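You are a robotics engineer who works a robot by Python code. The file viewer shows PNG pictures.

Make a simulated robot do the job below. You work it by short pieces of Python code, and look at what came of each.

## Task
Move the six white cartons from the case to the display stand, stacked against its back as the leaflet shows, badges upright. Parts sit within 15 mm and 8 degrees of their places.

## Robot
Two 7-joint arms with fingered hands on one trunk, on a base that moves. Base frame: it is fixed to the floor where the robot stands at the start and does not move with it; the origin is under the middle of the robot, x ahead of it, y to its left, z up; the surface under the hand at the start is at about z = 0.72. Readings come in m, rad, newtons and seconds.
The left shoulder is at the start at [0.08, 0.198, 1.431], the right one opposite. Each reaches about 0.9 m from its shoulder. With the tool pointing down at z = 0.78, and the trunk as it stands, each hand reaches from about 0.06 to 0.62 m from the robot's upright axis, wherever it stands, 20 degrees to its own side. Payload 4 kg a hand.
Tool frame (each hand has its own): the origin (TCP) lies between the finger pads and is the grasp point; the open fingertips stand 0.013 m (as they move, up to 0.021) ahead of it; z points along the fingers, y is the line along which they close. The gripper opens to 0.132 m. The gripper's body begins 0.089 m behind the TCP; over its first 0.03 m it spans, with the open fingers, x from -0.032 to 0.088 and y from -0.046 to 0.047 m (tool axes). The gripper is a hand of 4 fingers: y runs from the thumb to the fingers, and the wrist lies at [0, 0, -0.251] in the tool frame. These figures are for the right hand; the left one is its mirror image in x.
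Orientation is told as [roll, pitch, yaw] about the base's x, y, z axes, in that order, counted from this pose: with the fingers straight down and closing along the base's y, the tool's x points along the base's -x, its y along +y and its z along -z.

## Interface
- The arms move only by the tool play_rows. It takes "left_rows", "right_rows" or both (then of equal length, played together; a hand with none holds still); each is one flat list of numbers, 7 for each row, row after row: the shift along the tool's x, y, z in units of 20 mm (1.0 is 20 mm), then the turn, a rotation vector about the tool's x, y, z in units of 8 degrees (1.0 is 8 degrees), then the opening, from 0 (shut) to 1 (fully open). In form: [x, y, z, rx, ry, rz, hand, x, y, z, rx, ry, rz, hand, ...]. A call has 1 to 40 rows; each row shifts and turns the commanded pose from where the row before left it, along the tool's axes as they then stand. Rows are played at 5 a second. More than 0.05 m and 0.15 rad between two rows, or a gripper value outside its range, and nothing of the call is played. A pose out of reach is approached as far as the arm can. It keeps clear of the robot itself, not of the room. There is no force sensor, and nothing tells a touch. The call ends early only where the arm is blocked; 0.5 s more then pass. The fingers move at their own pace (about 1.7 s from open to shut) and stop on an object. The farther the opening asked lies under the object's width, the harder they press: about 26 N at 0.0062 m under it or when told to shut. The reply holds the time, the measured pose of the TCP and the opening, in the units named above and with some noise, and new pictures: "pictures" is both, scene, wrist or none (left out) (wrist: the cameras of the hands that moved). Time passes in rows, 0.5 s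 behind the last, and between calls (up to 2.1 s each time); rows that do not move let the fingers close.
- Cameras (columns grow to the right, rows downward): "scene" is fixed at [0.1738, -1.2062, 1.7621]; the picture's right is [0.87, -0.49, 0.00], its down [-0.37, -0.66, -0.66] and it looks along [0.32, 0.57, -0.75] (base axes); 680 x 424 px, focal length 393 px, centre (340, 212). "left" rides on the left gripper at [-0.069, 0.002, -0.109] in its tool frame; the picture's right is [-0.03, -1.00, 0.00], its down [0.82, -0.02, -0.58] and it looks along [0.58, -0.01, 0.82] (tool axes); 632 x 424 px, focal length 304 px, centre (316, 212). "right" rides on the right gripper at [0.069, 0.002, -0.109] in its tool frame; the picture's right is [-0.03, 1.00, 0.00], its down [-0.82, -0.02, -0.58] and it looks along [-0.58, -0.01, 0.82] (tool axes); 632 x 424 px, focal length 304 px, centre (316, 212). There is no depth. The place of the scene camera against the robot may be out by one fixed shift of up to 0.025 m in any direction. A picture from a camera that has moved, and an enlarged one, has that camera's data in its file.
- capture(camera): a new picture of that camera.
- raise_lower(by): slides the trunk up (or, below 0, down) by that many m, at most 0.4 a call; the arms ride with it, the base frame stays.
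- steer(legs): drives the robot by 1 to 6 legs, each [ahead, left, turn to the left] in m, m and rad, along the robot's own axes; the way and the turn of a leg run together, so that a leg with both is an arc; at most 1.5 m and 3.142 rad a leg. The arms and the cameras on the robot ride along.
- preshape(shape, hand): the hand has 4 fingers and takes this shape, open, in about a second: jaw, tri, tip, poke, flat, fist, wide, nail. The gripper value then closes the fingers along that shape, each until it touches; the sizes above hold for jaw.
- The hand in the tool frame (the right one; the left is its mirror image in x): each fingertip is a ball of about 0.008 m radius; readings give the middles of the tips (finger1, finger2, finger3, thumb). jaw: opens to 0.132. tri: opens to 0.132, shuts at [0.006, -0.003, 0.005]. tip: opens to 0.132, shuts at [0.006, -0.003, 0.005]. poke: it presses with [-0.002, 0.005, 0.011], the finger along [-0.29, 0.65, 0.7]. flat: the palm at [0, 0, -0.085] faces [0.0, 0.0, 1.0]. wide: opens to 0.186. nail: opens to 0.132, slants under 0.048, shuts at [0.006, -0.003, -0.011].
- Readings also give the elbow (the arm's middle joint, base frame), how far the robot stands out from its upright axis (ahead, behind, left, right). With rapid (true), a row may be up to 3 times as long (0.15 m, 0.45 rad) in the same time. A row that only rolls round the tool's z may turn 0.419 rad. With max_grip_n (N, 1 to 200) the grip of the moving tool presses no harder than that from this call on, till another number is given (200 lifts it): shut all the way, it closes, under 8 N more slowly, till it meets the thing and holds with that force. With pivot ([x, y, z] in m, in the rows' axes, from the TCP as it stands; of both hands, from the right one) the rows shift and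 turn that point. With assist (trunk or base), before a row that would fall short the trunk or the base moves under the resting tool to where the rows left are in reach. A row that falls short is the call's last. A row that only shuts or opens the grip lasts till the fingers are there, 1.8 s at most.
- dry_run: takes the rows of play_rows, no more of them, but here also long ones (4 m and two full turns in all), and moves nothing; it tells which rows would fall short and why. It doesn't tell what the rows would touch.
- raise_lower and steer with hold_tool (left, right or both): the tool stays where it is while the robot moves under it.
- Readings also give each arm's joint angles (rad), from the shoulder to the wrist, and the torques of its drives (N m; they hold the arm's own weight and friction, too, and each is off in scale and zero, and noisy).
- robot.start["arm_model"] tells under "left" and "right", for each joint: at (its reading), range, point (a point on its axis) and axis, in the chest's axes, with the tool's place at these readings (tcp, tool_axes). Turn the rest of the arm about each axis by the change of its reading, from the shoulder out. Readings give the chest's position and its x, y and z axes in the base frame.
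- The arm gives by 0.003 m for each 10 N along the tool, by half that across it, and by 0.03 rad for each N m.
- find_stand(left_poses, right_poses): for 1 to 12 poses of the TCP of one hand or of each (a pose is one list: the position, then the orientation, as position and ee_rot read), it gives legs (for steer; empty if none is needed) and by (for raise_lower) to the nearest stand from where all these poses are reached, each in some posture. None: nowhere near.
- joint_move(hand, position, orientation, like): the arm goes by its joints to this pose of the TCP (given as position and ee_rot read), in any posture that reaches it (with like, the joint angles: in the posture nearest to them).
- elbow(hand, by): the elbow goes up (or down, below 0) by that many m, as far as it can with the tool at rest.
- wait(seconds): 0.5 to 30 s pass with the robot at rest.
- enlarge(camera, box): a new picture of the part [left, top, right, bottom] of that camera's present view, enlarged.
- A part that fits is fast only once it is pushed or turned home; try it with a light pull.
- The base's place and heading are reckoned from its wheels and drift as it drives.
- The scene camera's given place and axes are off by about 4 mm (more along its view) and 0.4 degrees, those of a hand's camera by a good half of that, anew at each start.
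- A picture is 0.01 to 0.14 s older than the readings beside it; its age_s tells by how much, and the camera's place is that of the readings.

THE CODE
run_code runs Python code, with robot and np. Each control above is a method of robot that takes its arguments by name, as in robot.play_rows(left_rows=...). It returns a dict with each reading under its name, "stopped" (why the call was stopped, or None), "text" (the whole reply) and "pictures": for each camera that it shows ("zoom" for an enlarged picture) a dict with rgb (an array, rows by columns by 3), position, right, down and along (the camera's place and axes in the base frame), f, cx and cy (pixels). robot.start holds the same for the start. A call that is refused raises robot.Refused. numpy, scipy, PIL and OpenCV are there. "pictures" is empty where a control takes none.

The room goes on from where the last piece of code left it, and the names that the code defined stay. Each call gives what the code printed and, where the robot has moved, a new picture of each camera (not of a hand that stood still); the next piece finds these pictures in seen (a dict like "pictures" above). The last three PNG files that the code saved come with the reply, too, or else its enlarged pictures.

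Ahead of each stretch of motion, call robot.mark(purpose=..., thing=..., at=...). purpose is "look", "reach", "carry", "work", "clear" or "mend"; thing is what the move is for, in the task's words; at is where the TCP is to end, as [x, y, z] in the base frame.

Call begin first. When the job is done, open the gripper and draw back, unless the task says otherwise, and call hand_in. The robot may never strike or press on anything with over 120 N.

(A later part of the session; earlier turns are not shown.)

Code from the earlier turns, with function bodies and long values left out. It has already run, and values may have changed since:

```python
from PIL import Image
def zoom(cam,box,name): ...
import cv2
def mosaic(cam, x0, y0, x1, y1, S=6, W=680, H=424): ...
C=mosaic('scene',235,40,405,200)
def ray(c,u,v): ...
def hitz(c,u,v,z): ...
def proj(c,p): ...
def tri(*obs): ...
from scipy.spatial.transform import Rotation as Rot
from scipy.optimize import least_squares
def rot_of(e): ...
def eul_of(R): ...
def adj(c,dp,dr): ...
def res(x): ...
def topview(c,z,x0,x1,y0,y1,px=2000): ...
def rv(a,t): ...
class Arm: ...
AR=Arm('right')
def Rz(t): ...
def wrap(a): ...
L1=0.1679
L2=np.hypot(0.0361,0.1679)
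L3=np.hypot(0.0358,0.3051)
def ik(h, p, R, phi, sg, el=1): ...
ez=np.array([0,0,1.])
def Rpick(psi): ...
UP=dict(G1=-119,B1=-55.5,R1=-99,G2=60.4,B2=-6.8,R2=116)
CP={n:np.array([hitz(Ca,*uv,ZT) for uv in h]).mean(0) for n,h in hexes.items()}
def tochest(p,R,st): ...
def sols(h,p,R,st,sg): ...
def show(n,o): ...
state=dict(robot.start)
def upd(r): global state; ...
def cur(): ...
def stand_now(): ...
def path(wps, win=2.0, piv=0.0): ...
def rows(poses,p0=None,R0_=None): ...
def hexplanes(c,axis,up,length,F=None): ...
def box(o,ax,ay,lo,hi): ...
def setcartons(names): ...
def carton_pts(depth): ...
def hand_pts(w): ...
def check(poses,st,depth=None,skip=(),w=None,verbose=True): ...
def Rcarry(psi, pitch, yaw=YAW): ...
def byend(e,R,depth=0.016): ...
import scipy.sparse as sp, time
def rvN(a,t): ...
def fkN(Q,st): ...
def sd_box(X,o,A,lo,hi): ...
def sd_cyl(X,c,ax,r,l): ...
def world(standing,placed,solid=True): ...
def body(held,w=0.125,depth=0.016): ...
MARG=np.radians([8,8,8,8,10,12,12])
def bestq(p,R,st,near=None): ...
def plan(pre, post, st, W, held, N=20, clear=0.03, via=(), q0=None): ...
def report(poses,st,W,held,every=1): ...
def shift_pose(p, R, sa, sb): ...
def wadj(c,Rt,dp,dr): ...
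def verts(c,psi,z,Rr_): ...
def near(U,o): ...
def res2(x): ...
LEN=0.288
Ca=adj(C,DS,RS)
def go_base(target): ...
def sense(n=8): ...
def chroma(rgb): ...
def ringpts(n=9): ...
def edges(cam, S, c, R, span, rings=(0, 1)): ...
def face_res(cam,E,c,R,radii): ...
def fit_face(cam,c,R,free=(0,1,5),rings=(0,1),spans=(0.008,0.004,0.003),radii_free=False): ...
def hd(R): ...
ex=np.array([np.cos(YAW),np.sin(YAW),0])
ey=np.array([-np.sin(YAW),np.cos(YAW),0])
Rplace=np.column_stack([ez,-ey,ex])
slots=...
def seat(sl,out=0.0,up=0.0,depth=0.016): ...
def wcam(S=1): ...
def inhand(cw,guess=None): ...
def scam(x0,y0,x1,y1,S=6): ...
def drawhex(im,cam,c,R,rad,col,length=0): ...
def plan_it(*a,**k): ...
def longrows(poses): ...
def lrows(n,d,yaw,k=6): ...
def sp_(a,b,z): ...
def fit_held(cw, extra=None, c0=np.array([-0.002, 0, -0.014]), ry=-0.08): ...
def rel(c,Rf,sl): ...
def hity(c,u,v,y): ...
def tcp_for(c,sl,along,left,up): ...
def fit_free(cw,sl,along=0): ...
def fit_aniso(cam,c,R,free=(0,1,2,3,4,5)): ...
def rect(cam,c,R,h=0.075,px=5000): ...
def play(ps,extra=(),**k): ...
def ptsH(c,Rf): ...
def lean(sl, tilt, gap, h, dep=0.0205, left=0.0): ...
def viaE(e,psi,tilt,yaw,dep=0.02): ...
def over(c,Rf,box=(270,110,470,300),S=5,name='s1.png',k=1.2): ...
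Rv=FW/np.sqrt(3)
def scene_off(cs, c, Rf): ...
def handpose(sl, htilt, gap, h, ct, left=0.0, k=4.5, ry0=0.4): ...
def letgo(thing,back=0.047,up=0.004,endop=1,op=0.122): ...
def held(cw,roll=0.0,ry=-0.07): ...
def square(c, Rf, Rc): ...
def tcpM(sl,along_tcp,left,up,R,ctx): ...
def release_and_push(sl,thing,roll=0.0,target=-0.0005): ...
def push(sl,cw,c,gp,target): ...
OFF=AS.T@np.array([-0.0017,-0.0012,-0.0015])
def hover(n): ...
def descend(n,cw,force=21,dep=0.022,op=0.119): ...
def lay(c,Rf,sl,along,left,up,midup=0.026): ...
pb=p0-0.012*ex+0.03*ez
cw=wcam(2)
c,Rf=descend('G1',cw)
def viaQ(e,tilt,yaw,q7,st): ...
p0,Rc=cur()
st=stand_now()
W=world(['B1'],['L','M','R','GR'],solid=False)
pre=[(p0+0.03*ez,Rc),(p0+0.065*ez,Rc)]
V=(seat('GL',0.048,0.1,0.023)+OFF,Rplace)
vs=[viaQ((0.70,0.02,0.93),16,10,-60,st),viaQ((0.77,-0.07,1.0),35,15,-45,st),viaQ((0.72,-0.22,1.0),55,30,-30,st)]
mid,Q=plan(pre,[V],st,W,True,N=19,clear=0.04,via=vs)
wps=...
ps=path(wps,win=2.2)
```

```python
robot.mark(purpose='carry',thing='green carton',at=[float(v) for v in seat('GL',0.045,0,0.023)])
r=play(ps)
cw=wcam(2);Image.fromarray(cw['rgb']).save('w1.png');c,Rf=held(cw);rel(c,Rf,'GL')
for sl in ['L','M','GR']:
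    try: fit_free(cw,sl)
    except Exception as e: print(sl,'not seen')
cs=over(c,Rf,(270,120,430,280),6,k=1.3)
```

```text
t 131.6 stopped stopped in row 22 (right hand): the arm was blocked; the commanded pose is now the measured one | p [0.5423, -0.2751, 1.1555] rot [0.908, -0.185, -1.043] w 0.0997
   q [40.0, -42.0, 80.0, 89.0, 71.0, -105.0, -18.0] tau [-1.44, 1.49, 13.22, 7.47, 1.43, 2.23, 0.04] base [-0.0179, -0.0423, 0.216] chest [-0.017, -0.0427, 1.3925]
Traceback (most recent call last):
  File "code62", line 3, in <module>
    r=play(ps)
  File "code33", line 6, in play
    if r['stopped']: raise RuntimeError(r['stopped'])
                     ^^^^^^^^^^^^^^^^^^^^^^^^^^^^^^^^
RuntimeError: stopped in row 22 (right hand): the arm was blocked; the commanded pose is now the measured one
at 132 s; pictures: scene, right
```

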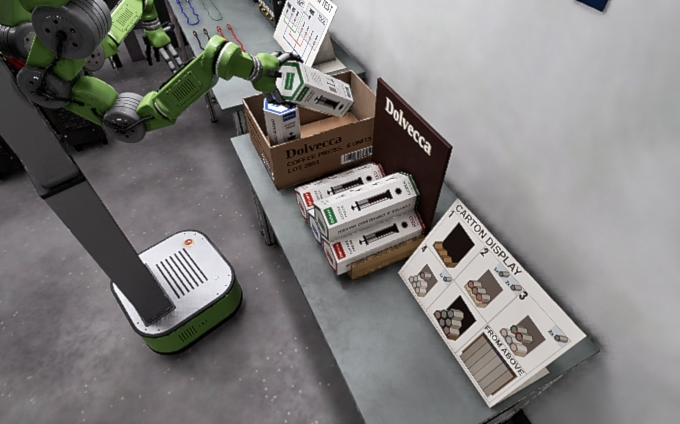

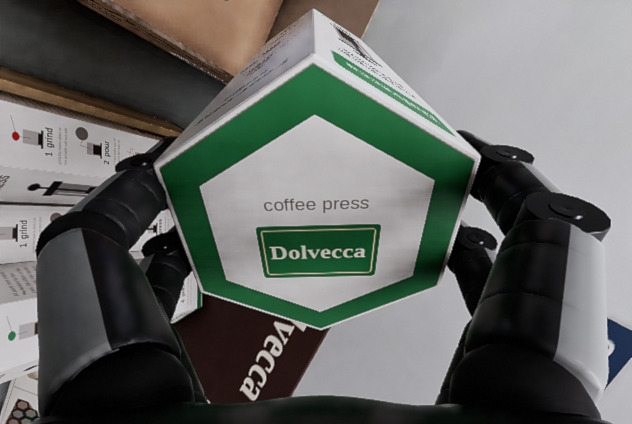

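```python
print(state['text'])
cw=wcam(2);c,Rf=held(cw,ry=0)
cs=scam(0,0,400,200,S=3);im=cs['rgb'].copy();drawhex(im,cs,c,Rf,Rv,(0,255,255),LEN);Image.fromarray(im).save('s1.png')
cs=scam(235,40,405,200)
c1,R1_,k,e,_=fit_face(cs,CP['B1'],Rpick(np.radians(UP['B1'])));c0,R0_,*_=fit_face(Ca,CP['B1'],Rpick(np.radians(UP['B1'])));print('B1 moved',c1-c0,hd(R1_)-hd(R0_),k,e)
Image.fromarray((0.5*cs['rgb']+0.5*C['rgb']).astype(np.uint8)).save('s2.png')
Lc=robot.capture(camera='left')['pictures']['left'];Image.fromarray(Lc['rgb']).save('s3.png')
```

```text
time: 131.6
left_position: [0.2863, 0.3817, 0.9609]
left_ee_rot: [-0.001, 0.001, 0.466]
left_gripper_width: 0.132
left_shape: jaw
left_fingertips: [[-0.0175, 0.0739, 0.0054], [0.018, 0.0743, 0.005], [0.0177, -0.0745, 0.0045], [-0.0183, -0.0737, 0.0045]]
left_joint angles: [0.461, -0.627, 1.367, 1.134, 2.241, 2.391, -2.684]
left_joint torques: [0.86, 5.03, 12.59, 6.02, 0.04, -0.22, 0.16]
left_elbow: [0.0503, 0.1949, 1.157]
right_position: [0.5423, -0.2751, 1.1555]
right_ee_rot: [0.908, -0.185, -1.043]
right_gripper_width: 0.0997
right_shape: jaw
right_fingertips: [[0.0182, 0.058, 0.0063], [-0.0171, 0.0563, 0.0057], [-0.0176, -0.058, 0.0048], [0.018, -0.0573, 0.0069]]
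right_joint angles: [0.698, -0.735, 1.388, 1.555, 1.232, -1.834, -0.316]
right_joint torques: [-1.44, 1.49, 13.22, 7.47, 1.43, 2.23, 0.04]
right_elbow: [0.1172, -0.2298, 1.1572]
right joints allow a turn about the tool's z of: [0.0, -2.967]
trunk travel left (down, up): [-0.801, 0.039]
robot x, y, heading: [-0.0179, -0.0423, 0.216]
stands out: [0.552, 0.275, 0.436, 0.438]
chest position: [-0.017, -0.0427, 1.3925]
chest axes: [[0.9769, 0.2136, -0.002], [-0.2136, 0.9769, 0.0003], [0.002, 0.0001, 1.0]]
stopped in row 22 (right hand): the arm was blocked; the commanded pose is now the measured one
held [-0.0037 -0.     -0.0225] [ 0.49  1.09 -0.09] [1.0051 0.9822] score 0.10
B1 moved [-0.0002  0.0001  0.    ] 0.12683533227309596 56 0.08427798759965549
at 132 s; pictures: s1.png, s2.png, s3.png
```

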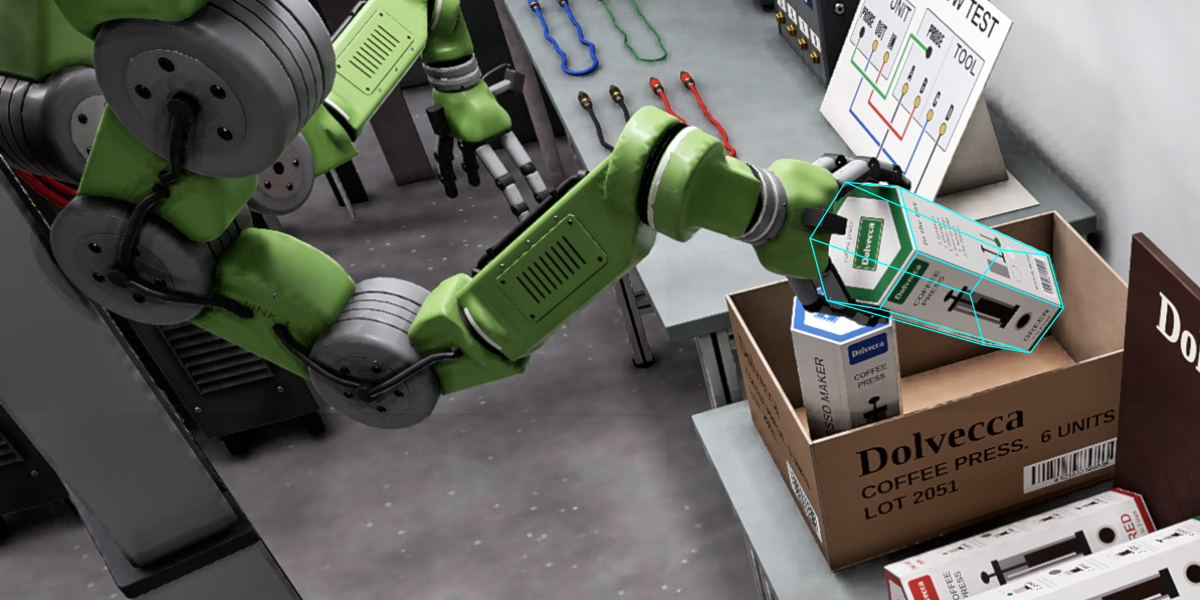

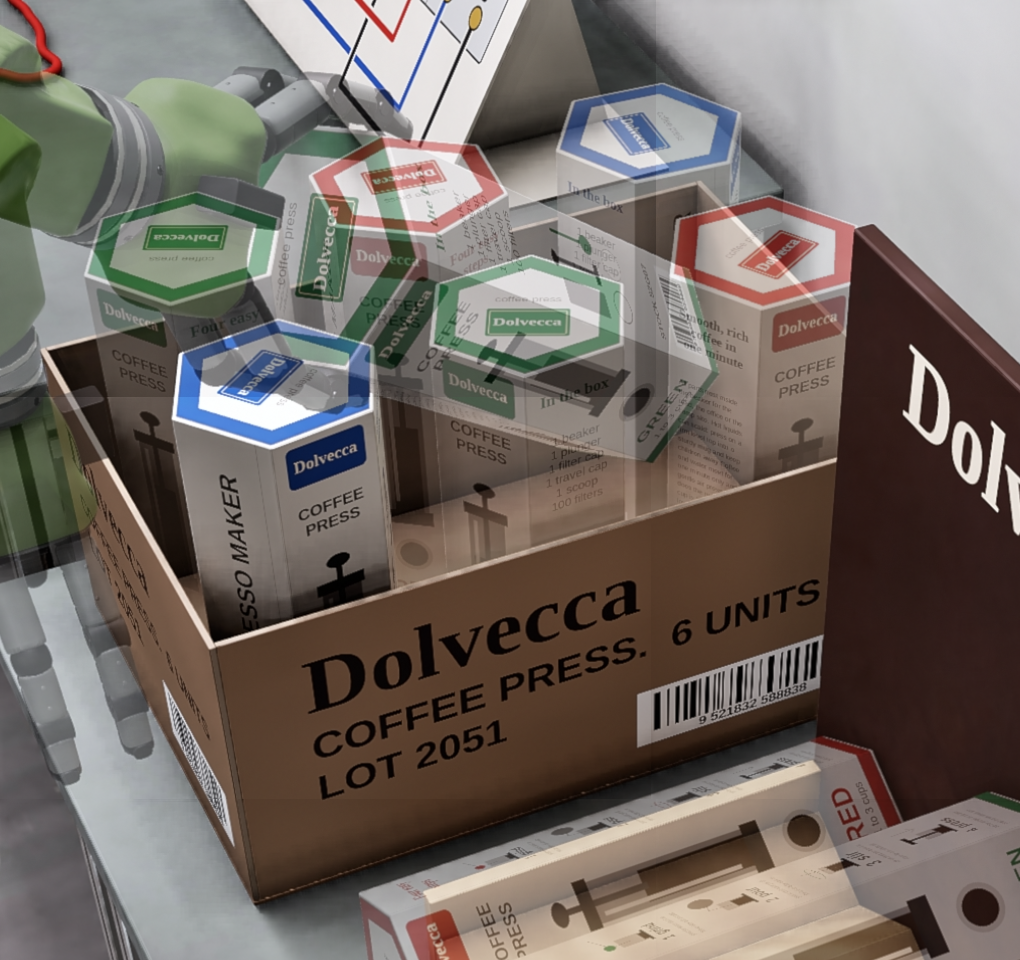

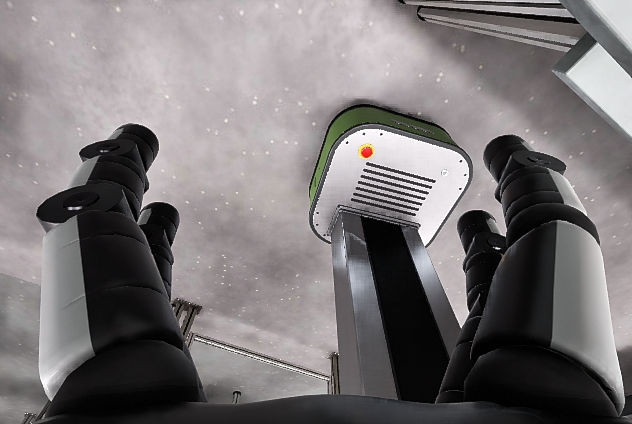

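```python
def j3worst(Wc):
    # x of the upper arm's joint in the chest frame, for the most folded posture; Wc: wrist from the shoulder
    r=np.hypot(Wc[...,0],Wc[...,1]);D=np.hypot(r,Wc[...,2]);th=np.arctan2(r,-Wc[...,2]);b=np.radians(105)
    Lv=np.sqrt(L1**2+L2**2+2*L1*L2*np.cos(b));al=np.arctan2(L2*np.sin(b),L1+L2*np.cos(b))
    qa=th-np.arccos(np.clip((Lv**2+D**2-L3**2)/(2*Lv*D),-1,1))-al
    qb=th-np.arccos(np.clip((L1**2+D**2-(L2+L3)**2)/(2*L1*D),-1,1))
    q2=np.where(D<Lv+L3,qa,qb)
    return 0.0787+L1*np.sin(q2)*Wc[...,0]/r
def plan(pre,post,st,W,held,N=20,clear=0.03,via=(),q0=None,x3=0.02):
    qa=[]
    for p,R in pre: qa.append(bestq(p,R,st,qa[-1] if qa else q0))
    qb=[]
    for p,R in post: qb.append(bestq(p,R,st,qb[-1] if qb else None))
    qa=np.array(qa);qb=np.array(qb);B=body(held,depth=0.022)
    K=np.array([qa[-1]]+[bestq(p,R,st) for p,R in via]+[qb[0]])
    X0=np.array([np.interp(np.linspace(0,len(K)-1,N+2)[1:-1],np.arange(len(K)),K[:,j]) for j in range(7)]).T
    na=len(qa);M=N+na+len(qb);tip=(LEN-0.02) if held else 0;Rb=Rz(st[2])
    def rs(x):
        Q=np.vstack([qa,x.reshape(N,7),qb]);p,R,J=fkN(Q,st);X=np.einsum('nij,kj->nki',R,B[:,:3])+p[:,None]
        D=np.stack([(f(X)-B[:,3]) for f in W.values()],-1)
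        pen=np.sqrt((np.maximum(clear-D,0)**2).sum(1)+1e-12)*30
        lim=np.maximum(MARG-np.minimum(Q-AR.lim[:,0],AR.lim[:,1]-Q),0)*15
        sing=np.maximum(Q[:,5]+0.7,0)[:,None]*5
        rad=np.maximum(x3-j3worst((J[:,5]-J[:,1])@Rb),0)[:,None]*60
        S=np.hstack([Q*0.6,p*5,(p+tip*R[:,:,2])*5,R[:,:,2]*1.0])
        d1=np.vstack([np.diff(S,axis=0),np.zeros((1,S.shape[1]))]);d2=np.vstack([np.zeros((1,S.shape[1])),np.diff(S,2,axis=0),np.zeros((1,S.shape[1]))])
        return np.hstack([pen,lim,sing,rad,d1,d2*2]).ravel()
    m=len(rs(X0.ravel()))//M
    Sp=sp.kron(sp.csr_matrix(np.abs(np.arange(M)[:,None]-na-np.arange(N)[None])<=1),np.ones((m,7)))
    so_=least_squares(rs,X0.ravel(),jac_sparsity=Sp,max_nfev=150)
    Q=np.vstack([qa,so_.x.reshape(N,7),qb]);p,R,J=fkN(Q,st)
    e0=pre[-1][0]-p[na-1];e1=post[0][0]-p[na+N];f0=Rot.from_matrix(pre[-1][1]@R[na-1].T).as_rotvec();f1=Rot.from_matrix(post[0][1]@R[na+N].T).as_rotvec()
    mid=[]
    for i in range(N):
        u=(i+1)/(N+1);mid.append((p[na+i]+e0*(1-u)+e1*u,Rot.from_rotvec(f0*(1-u)+f1*u).as_matrix()@R[na+i]))
    print('cost',round(so_.cost,3));return mid,Q
def x3s(ps,st): return [round(float(j3worst(tochest(w[0]-0.2514*w[1][:,2],w[1],st)[0]-np.array([0.0787,-0.1976,0]))),3) for w in ps]
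p0,Rc=cur();st=stand_now();print(x3s([(p0,Rc)],st),x3s(ps,st))
out=np.array([np.cos(-0.7),np.sin(-0.7),0])
pre=[(p0,Rc),(p0+0.035*out+0.012*ez,Rz(0.06)@Rc)]
mid,Q=plan(pre,[V],st,W,True,N=12,clear=0.04,x3=0.022)
wps=[(p0,Rc,0),(*pre[1],0,0.02,0.1)]+[(p,R,0,0.032,0.12) for p,R in mid[:-2]]+[(p,R,0,0.022,0.09) for p,R in mid[-2:]+[V]]
ps=path(wps,win=2.2);report(ps,st,W,True);print(x3s(ps,st));print(robot.dry_run(right_rows=rows(ps))['text'])
```

```text
[-0.023] [0.102, 0.103, 0.139, 0.131, 0.134, 0.136, 0.132, 0.124, 0.111, 0.097, 0.08, 0.063, 0.046, 0.028, 0.012, -0.002, -0.012, -0.019, -0.022, -0.022, -0.019, -0.013, -0.006, 0.002, 0.01, 0.018, 0.025, 0.032, 0.036, 0.04, 0.042, 0.044, 0.046, 0.047, 0.048, 0.049, 0.049]
cost 6.056
0 [ 0.545 -0.278  1.157] end [ 0.746 -0.195  0.992] tilt 53 clr 0.034 caseR n=15 [40, -27, 60, 100, 75, -114, -9]
1 [ 0.555 -0.286  1.161] end [ 0.753 -0.199  0.997] tilt 53 clr 0.038 caseR n=14 [41, -23, 61, 97, 78, -115, -10]
2 [ 0.568 -0.302  1.167] end [ 0.763 -0.206  1.003] tilt 53 clr 0.041 caseR n=14 [43, -17, 59, 92, 83, -118, -10]
3 [ 0.574 -0.326  1.167] end [ 0.766 -0.216  1.008] tilt 54 clr 0.042 caseR n=13 [47, -15, 63, 82, 88, -119, -13]
4 [ 0.566 -0.349  1.158] end [ 0.759 -0.229  1.009] tilt 57 clr 0.041 caseR n=13 [53, -15, 63, 78, 94, -119, -14]
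5 [ 0.546 -0.366  1.143] end [ 0.747 -0.242  1.007] tilt 60 clr 0.039 caseR n=13 [58, -18, 62, 78, 98, -118, -15]
6 [ 0.526 -0.378  1.128] end [ 0.735 -0.255  1.005] tilt 63 clr 0.038 caseR n=13 [62, -22, 61, 79, 100, -116, -15]
7 [ 0.508 -0.386  1.114] end [ 0.726 -0.267  1.002] tilt 66 clr 0.037 back n=13 [66, -26, 61, 79, 102, -114, -15]
8 [ 0.494 -0.393  1.101] end [ 0.72 -0.28  1.  ] tilt 68 clr 0.038 back n=13 [69, -30, 61, 78, 104, -111, -15]
9 [ 0.483 -0.4    1.089] end [ 0.717 -0.294  0.998] tilt 71 clr 0.033 back n=13 [72, -33, 62, 77, 104, -109, -15]
10 [ 0.475 -0.405  1.078] end [ 0.716 -0.308  0.997] tilt 73 clr 0.033 back n=13 [74, -36, 64, 75, 105, -106, -15]
11 [ 0.469 -0.411  1.068] end [ 0.716 -0.322  0.996] tilt 75 clr 0.035 back n=13 [75, -36, 59, 76, 106, -104, -13]
12 [ 0.465 -0.416  1.058] end [ 0.717 -0.336  0.995] tilt 76 clr 0.036 back n=13 [77, -39, 61, 73, 107, -100, -12]
13 [ 0.462 -0.421  1.049] end [ 0.719 -0.351  0.994] tilt 78 clr 0.037 back n=13 [78, -41, 64, 69, 107, -97, -12]
14 [ 0.46  -0.425  1.04 ] end [ 0.721 -0.365  0.993] tilt 80 clr 0.037 back n=13 [78, -41, 60, 70, 108, -95, -10]
15 [ 0.458 -0.429  1.033] end [ 0.722 -0.378  0.992] tilt 81 clr 0.038 back n=13 [79, -43, 64, 65, 109, -92, -10]
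16 [ 0.457 -0.432  1.026] end [ 0.723 -0.389  0.991] tilt 83 clr 0.038 back n=13 [79, -43, 63, 64, 110, -89, -9]
17 [ 0.456 -0.435  1.019] end [ 0.725 -0.401  0.991] tilt 84 clr 0.038 back n=13 [79, -43, 62, 63, 111, -87, -8]
18 [ 0.456 -0.438  1.013] end [ 0.726 -0.412  0.99 ] tilt 85 clr 0.038 back n=13 [79, -44, 62, 62, 113, -85, -6]
19 [ 0.456 -0.441  1.007] end [ 0.727 -0.424  0.989] tilt 86 clr 0.039 back n=14 [79, -44, 61, 60, 114, -83, -5]
20 [ 0.456 -0.444  1.001] end [ 0.727 -0.435  0.988] tilt 87 clr 0.039 back n=14 [78, -44, 61, 59, 116, -80, -4]
21 [ 0.456 -0.447  0.995] end [ 0.728 -0.447  0.987] tilt 88 clr 0.040 sGR n=14 [78, -44, 61, 57, 117, -78, -3]
22 [ 0.456 -0.449  0.99 ] end [ 0.728 -0.458  0.986] tilt 89 clr 0.031 sGR n=14 [77, -44, 61, 55, 119, -76, -2]
23 [ 0.456 -0.451  0.986] end [ 0.728 -0.466  0.985] tilt 90 clr 0.025 sGR n=14 [77, -45, 63, 52, 121, -74, -3]
24 [ 0.457 -0.452  0.985] end [ 0.728 -0.469  0.985] tilt 90 clr 0.023 sGR n=14 [77, -44, 61, 53, 121, -74, -2]
[-0.02, -0.012, 0.003, 0.019, 0.027, 0.029, 0.03, 0.032, 0.036, 0.039, 0.042, 0.045, 0.048, 0.05, 0.051, 0.052, 0.053, 0.053, 0.053, 0.052, 0.052, 0.051, 0.05, 0.049, 0.049]
every row is in reach
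right fingertips at the last pose, as now bent (base frame): [[0.46, -0.506, 1.002], [0.46, -0.505, 0.966], [0.466, -0.391, 0.967], [0.466, -0.391, 1.003]]
at 132 s; pictures: scene
```

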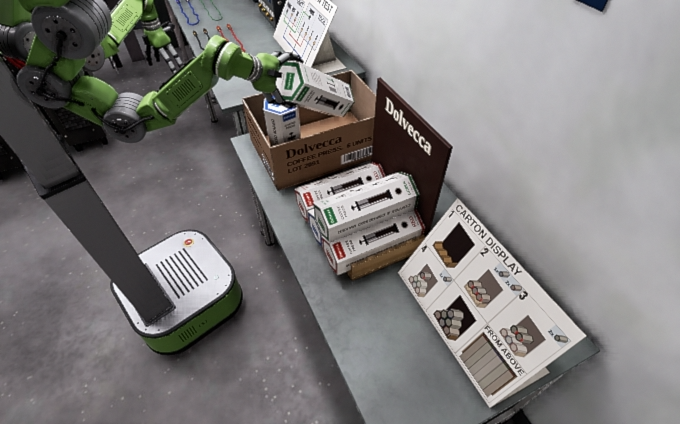

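```python
robot.mark(purpose='carry',thing='green carton',at=[float(v) for v in seat('GL',0.045,0,0.023)])
r=play(ps)
cw=wcam(2);Image.fromarray(cw['rgb']).save('w1.png');c,Rf=held(cw);rel(c,Rf,'GL')
for sl in ['L','M','GR']:
    try: fit_free(cw,sl)
    except Exception as e: print(sl,'not seen')
cs=over(c,Rf,(270,120,430,280),6,k=1.3)
```

```text
t 137.6 stopped None | p [0.4574, -0.4485, 0.9842] rot [-2.342, 1.561, 0.74] w 0.0996
   q [76.0, -44.0, 60.0, 54.0, 122.0, -74.0, -2.0] tau [0.16, 4.41, 11.73, 7.41, 2.28, 0.01, 0.03] base [-0.0179, -0.0423, 0.216] chest [-0.0176, -0.0436, 1.3918]
held [-0.0019  0.0005 -0.0227] [ 0.39 -3.81 -0.34] [1.005  0.9828] score 0.09
front (along,left,up) [-48.5   1.9  97.1] far [-49.    4.8  80. ] roll -0.04
L 102 0.319 front (along,left,up) [-1.7 -0.1 -4. ] far [-1.7 -0.1 -4. ] roll 0.56
M 100 0.136 front (along,left,up) [-1.9 -1.6 -1.7] far [-1.9 -1.6 -1.7] roll 0.07
GR 32 0.059 front (along,left,up) [ 4.2 -4.6 -9.6] far [ 4.2 -4.6 -9.6] roll -0.02
at 138 s; pictures: scene, right, w1.png, s1.png
```

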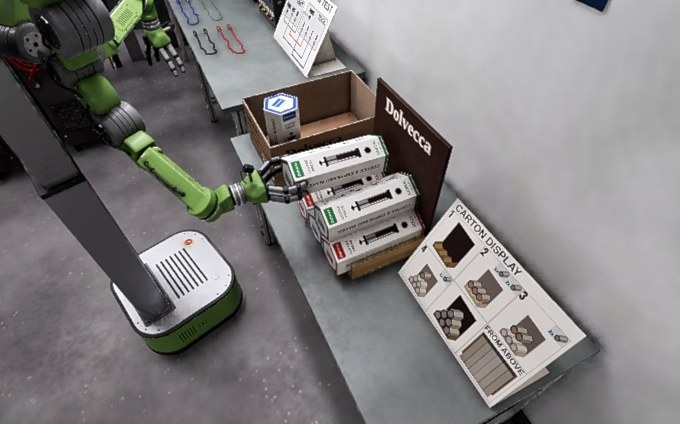

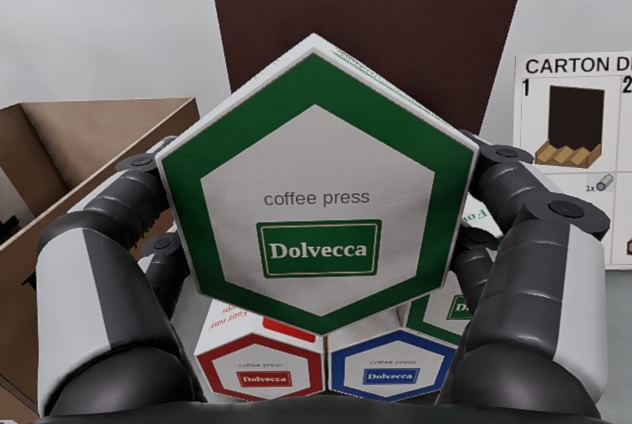

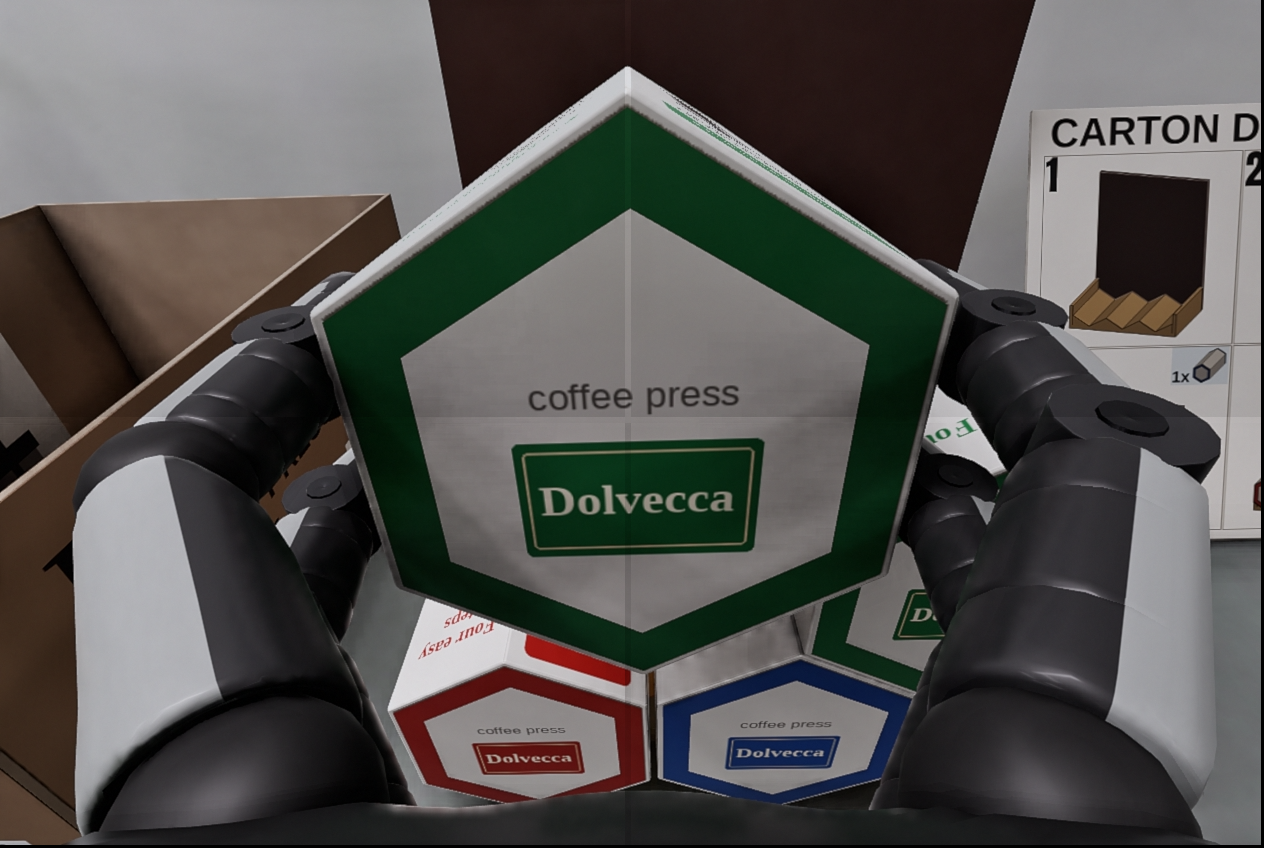

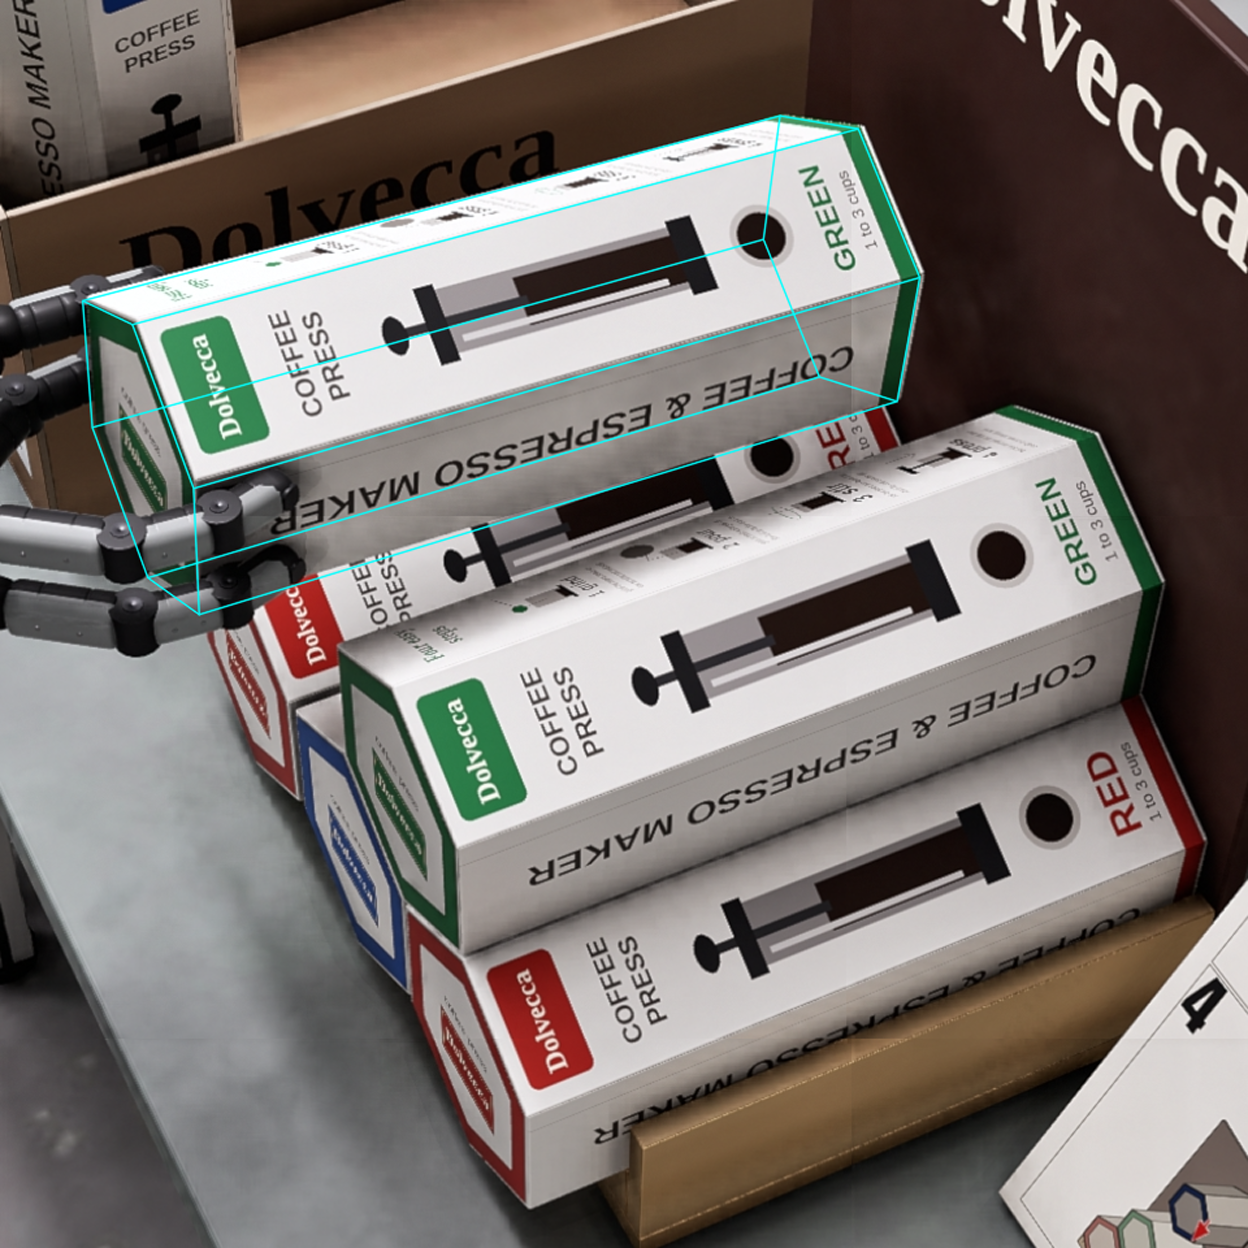

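```python
p0,Rc=cur();Rn,a=square(c,Rf,Rc);ct=Rc.T@(c-p0);Rr_=Rc.T@Rf
Rn=rv(ey,-np.arcsin(-Rn[2,2]))@Rn
ct_end=ct.copy();ct_end[0]-=0.002
wps=[(p0,Rc,0),(tcpM('GL',-0.023,0.0008,0.06,Rn,ct),Rn,0,0.018,0.02),(tcpM('GL',-0.023,0.0,0.02,Rn,ct),Rn,0,0.018,0.05),(tcpM('GL',-0.023,-0.001,-0.002,Rn,ct_end),Rn,0,0.009,0.05)]
ps=path(wps,win=2)
for p,R,g in ps[1::2]: rel(p+R@ct,R@Rr_,'GL')
r=play(ps)
cw=wcam(2);Image.fromarray(cw['rgb']).save('w1.png');c,Rf=held(cw,ry=-0.01);rel(c,Rf,'GL')
cs=over(c,Rf,(270,120,430,280),6,k=1.3)
```

```text
front (along,left,up) [-47.2   1.4  81.1] far [-47.8   3.   63.1] roll -0.02
front (along,left,up) [-45.5   0.5  47.2] far [-46.1   0.6  28.1] roll -0.0
front (along,left,up) [-45.5  -0.2  17.4] far [-46.1  -0.2  -1.7] roll -0.0
front (along,left,up) [-45.5  -0.9   2. ] far [-46.1  -0.9 -17.1] roll -0.0
t 139.6 stopped None | p [0.4593, -0.4507, 0.8893] rot [-2.767, 1.548, 0.305] w 0.0995
   q [76.0, -25.0, 41.0, 39.0, 132.0, -78.0, -17.0] tau [0.25, 5.56, 8.85, 4.81, 1.04, -0.49, -0.01] base [-0.018, -0.0423, 0.216] chest [-0.0184, -0.0412, 1.3928]
held [-0.0027  0.0004 -0.0224] [ 0.39 -0.87 -0.17] [1.0051 0.9819] score 0.12
front (along,left,up) [-45.1  -2.1  -0. ] far [-45.1  -2.2   1.7] roll -0.31
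at 140 s; pictures: scene, right, w1.png, s1.png
```

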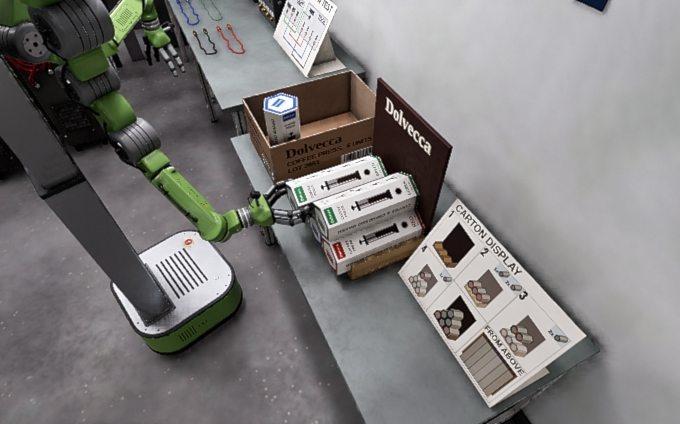

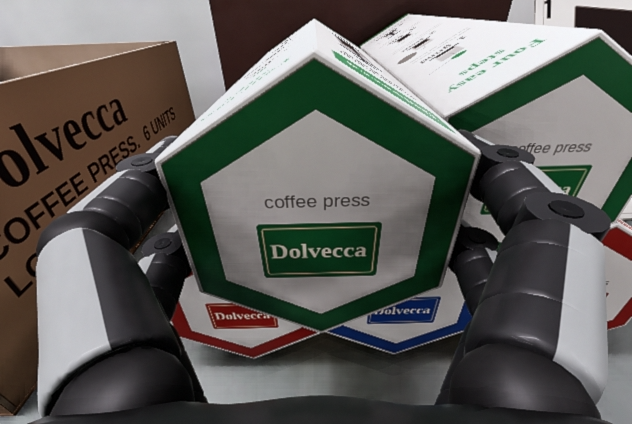

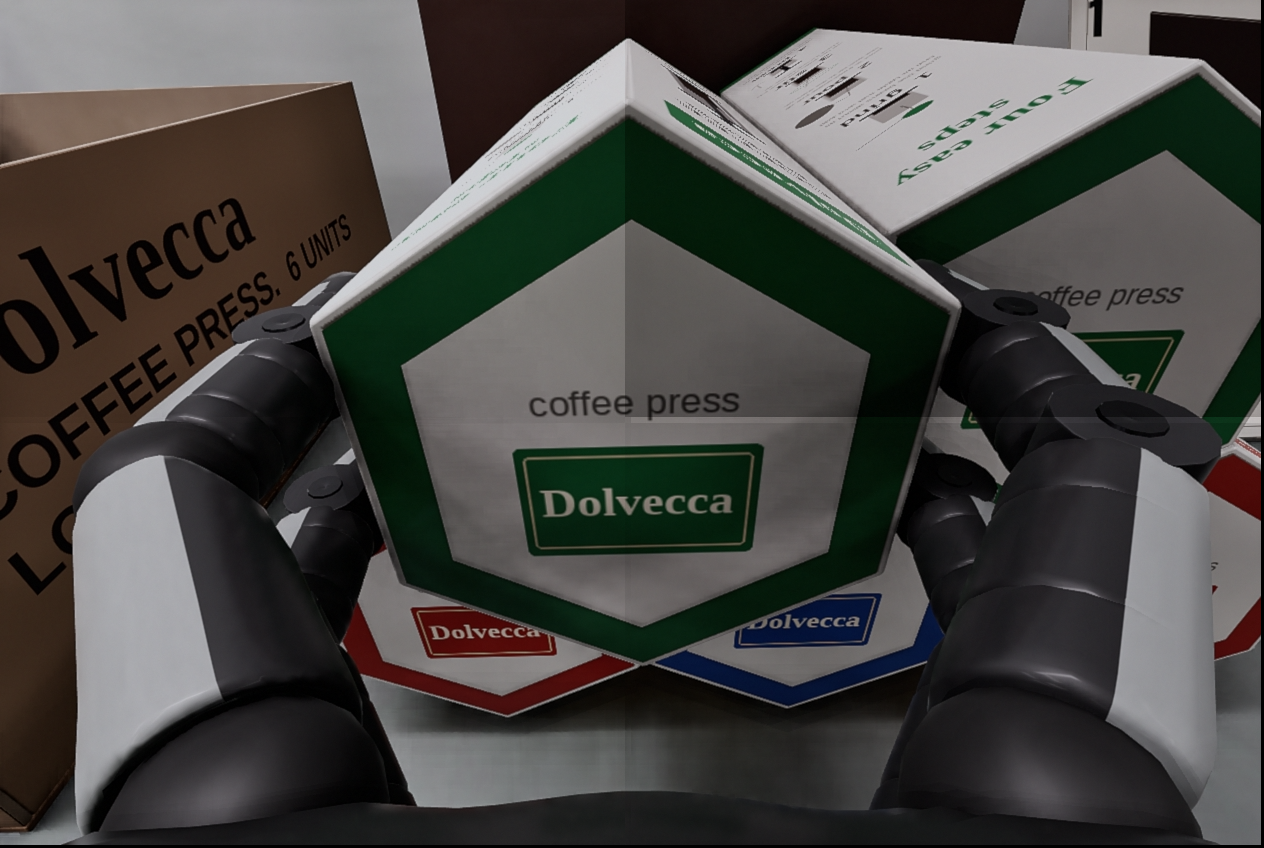

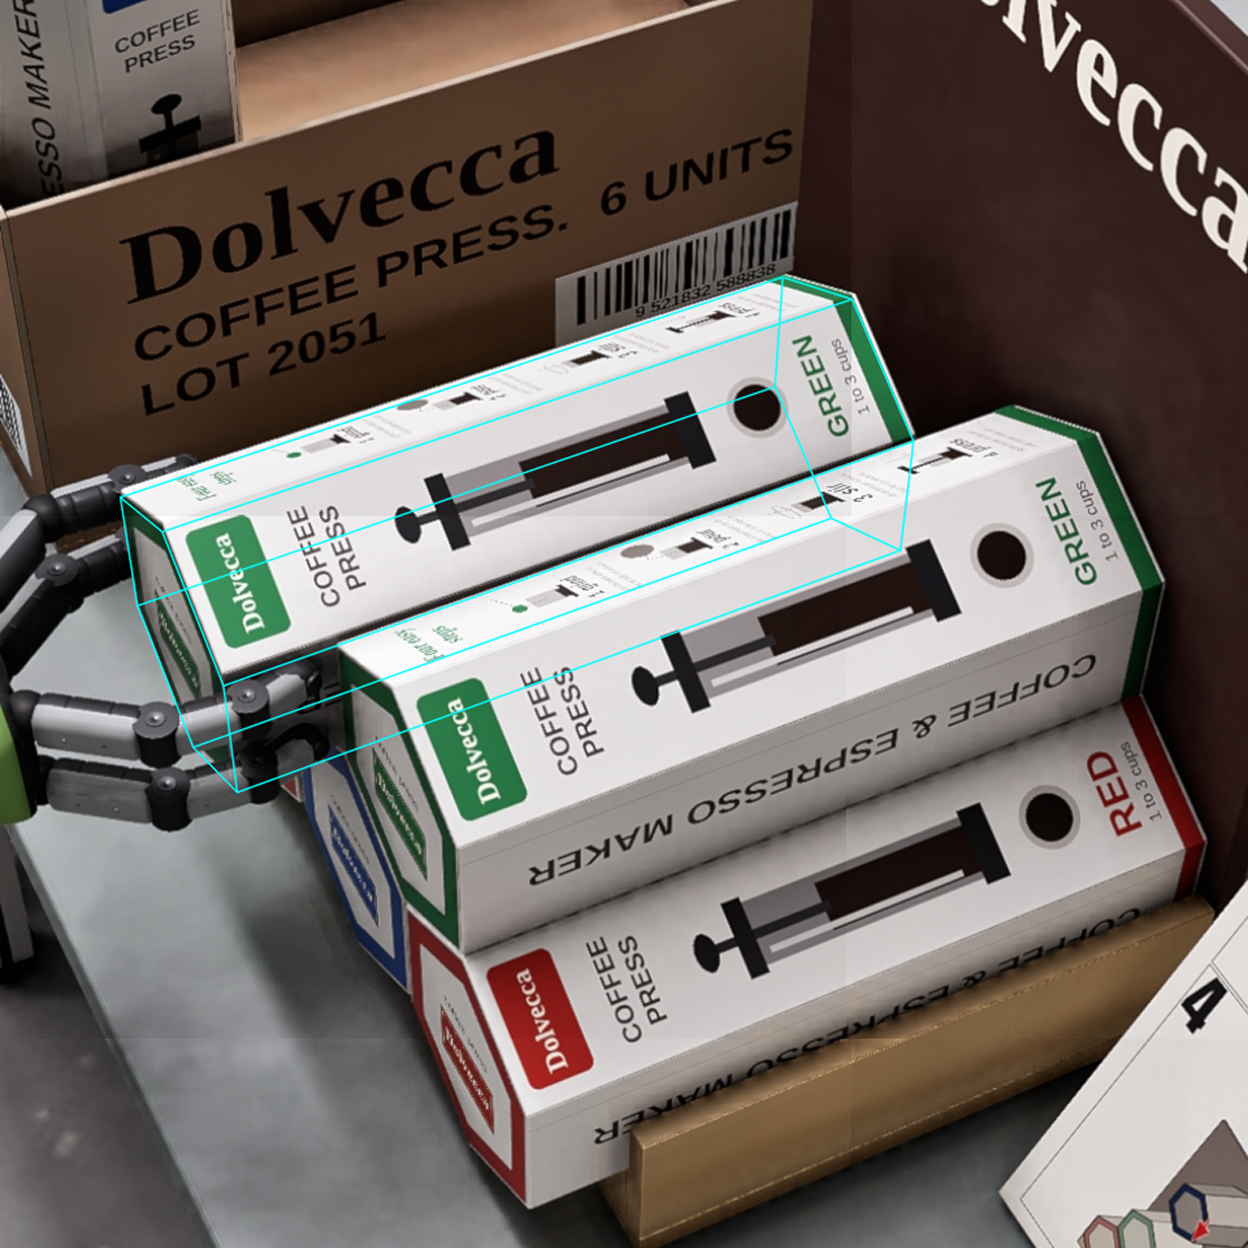

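```python
gap,out,gp,c=release_and_push('GL','green carton')
cw=wcam(2);ref=[(fit_free(cw,sl)[0]-slots[sl]+ex*LEN)@ex for sl in ['M','GR']]
assert 0.003<gap<0.02 and 0.035<out<0.055 and abs(np.mean(ref))<0.004
cw=push('GL',cw,c,gp,float(np.mean(ref)))
for sl in ['GL','GR','M']: fit_free(cw,sl)
cs=scam(270,120,430,280);Image.fromarray(cv2.resize(cs['rgb'],None,fx=1.3,fy=1.3,interpolation=cv2.INTER_CUBIC)).save('s1.png')
```

```text
t 144.4 stopped None | p [0.4143, -0.4496, 0.8908] rot [0.09, 1.56, -3.109] w 0.0731
   q [86.0, -30.0, 44.0, 41.0, 126.0, -88.0, -10.0] tau [-0.02, 3.66, 7.5, 4.15, 0.87, -0.22, -0.03] base [-0.0179, -0.0423, 0.216] chest [-0.0194, -0.042, 1.3964]
[[ 0.0182  0.0446  0.0062]
 [-0.0183  0.0442  0.0067]
 [-0.0183 -0.045   0.0042]
 [ 0.0175 -0.0447  0.005 ]]
99 0.06678767557669052
front (along,left,up) [-44.7  -1.9  -2.2] far [-44.7  -1.9  -2.2] roll -0.16
gap 0.009524621889528288 out 0.04472208386869098
M 51 0.236 front (along,left,up) [-0.6 -2.1 -3.6] far [-0.6 -2.1 -3.6] roll 0.09
GR 73 0.065 front (along,left,up) [-1.4 -2.  -2. ] far [-1.4 -2.  -2. ] roll -0.05
gap 0.010374119293357173 out 0.04372315749834249
t 146.1 stopped None | p [0.4678, -0.4527, 0.8914] rot [0.143, 1.558, -3.064] w 0.0735
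   q [74.0, -25.0, 42.0, 40.0, 129.0, -75.0, -17.0] tau [-0.21, 4.69, 8.99, 4.99, 0.62, -0.21, 0.05] base [-0.0179, -0.0423, 0.216] chest [-0.0198, -0.0419, 1.3964]
GL 89 0.086 front (along,left,up) [-1.8 -0.1  0. ] far [-1.8 -0.1  0. ] roll -0.03
GR 37 0.048 front (along,left,up) [-1.1 -0.8  0.2] far [-1.1 -0.8  0.2] roll -0.03
M 72 0.08 front (along,left,up) [-0.5 -0.7 -1.5] far [-0.5 -0.7 -1.5] roll -0.08
at 146 s; pictures: scene, right, w1.png, s1.png
```

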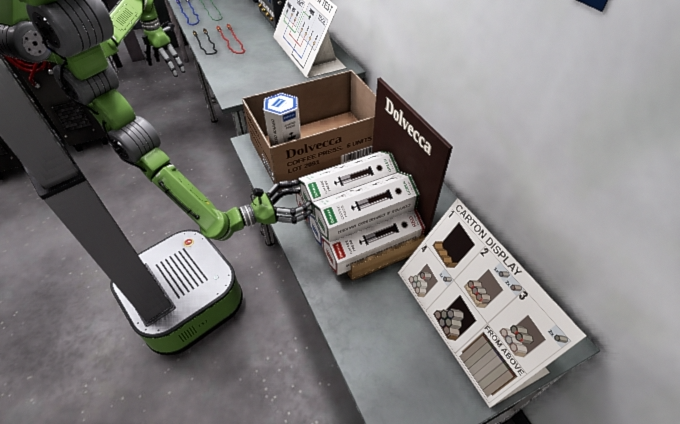

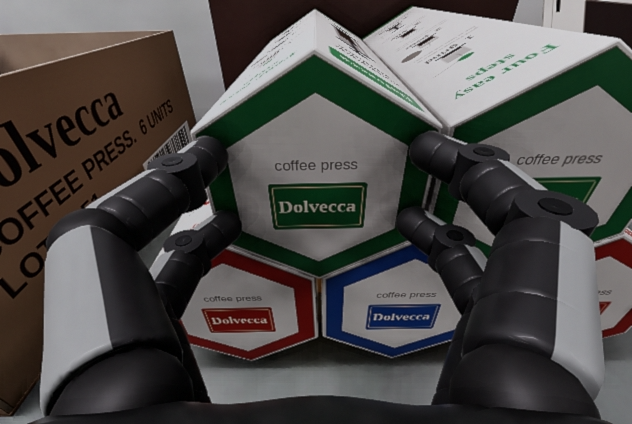

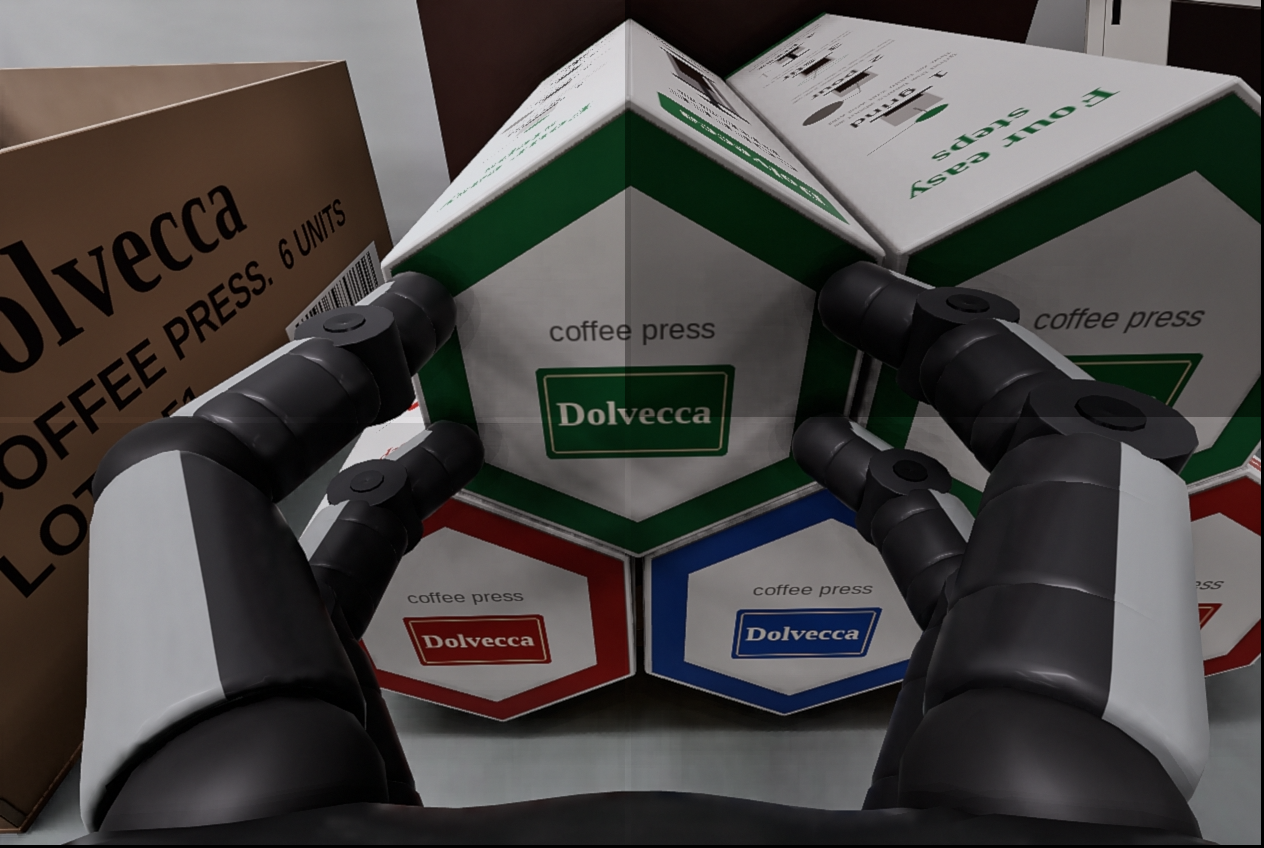

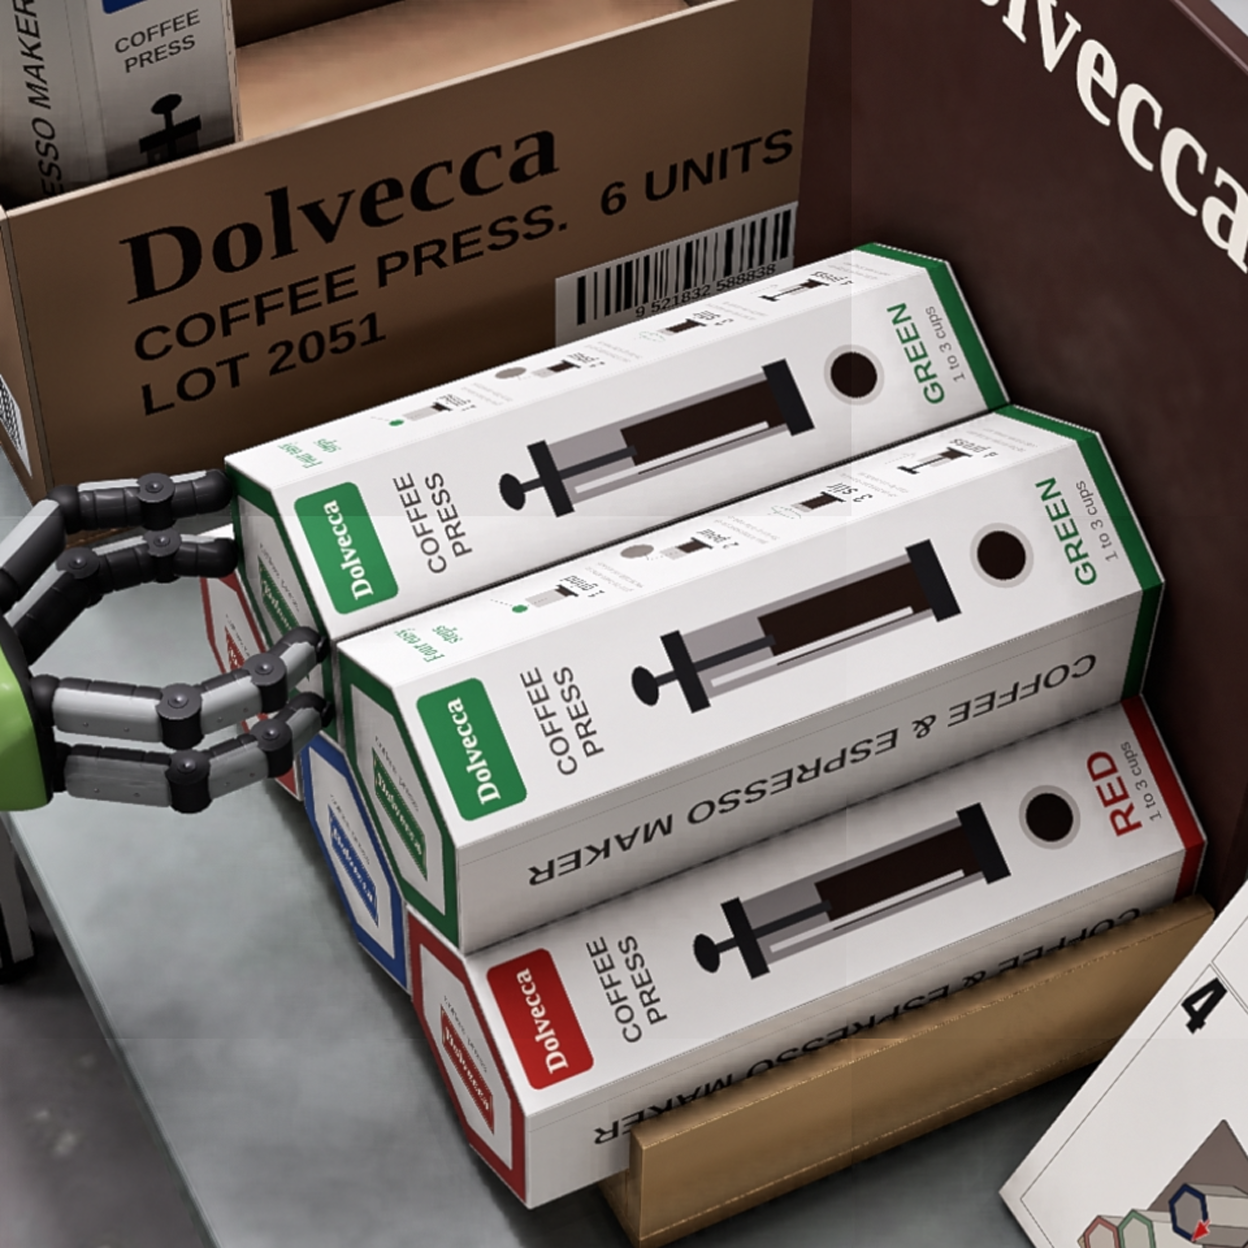

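```python
Rdown=Rplace@Rz(np.pi);b=stand_now()
for zc in (1.396,1.33,1.28,1.24,1.2):
    for up in (0.09,0):
        o=sols('right',seat('T',0.0,up,0.022),Rdown,(*b[:3],zc),-1);print(zc,up,np.degrees(o[::3,6]).round(),np.degrees(o[::3,2]).round())
for R in (Rpick(np.radians(UP['B1'])),Rpick(np.radians(UP['B1']+180))):
    for dz in (-0.022,0.07): show('pick',sols('right',CP['B1']+dz*ez,R,b,-1))
```

```text
1.396 0.09 [ 178. -175. -168. -161. -154.] [94. 82. 67. 49. 22.]
1.396 0 [ 162.  168.  174. -180. -173.] [82. 73. 60. 43. 14.]
1.33 0.09 [-166. -159. -152. -145. -137.] [93. 79. 63. 42.  9.]
1.33 0 [ 174. -180. -173. -166. -159.] [92. 80. 65. 47. 18.]
1.28 0.09 [-154. -147. -140. -132. -125.] [92. 77. 61. 40.  6.]
1.28 0 [-175. -168. -161. -154. -147.] [93. 80. 64. 44. 14.]
1.24 0.09 [-145. -137. -130. -123. -116.] [91. 76. 60. 39.  5.]
1.24 0 [-166. -159. -152. -145. -137.] [93. 79. 63. 42.  9.]
1.2 0.09 [-137. -130. -123. -116. -109.] [94. 80. 65. 46. 21.]
1.2 0 [-157. -149. -142. -135. -128.] [92. 78. 61. 41.  6.]
pick ([4, -9, 92, 13, 40, -118, -166], [4, 8, 34, 75, 74, -164, -132])
pick ([4, -5, 91, 26, 59, -146, -147], [4, -2, 78, 42, 74, -164, -132])
pick ([4, -9, 92, 13, 40, -118, 14], [4, 8, 34, 75, 74, -164, 48])
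pick ([4, -5, 91, 26, 59, -146, 33], [4, -2, 78, 42, 74, -164, 48])
at 146 s; pictures: none, as the robot has not moved
```

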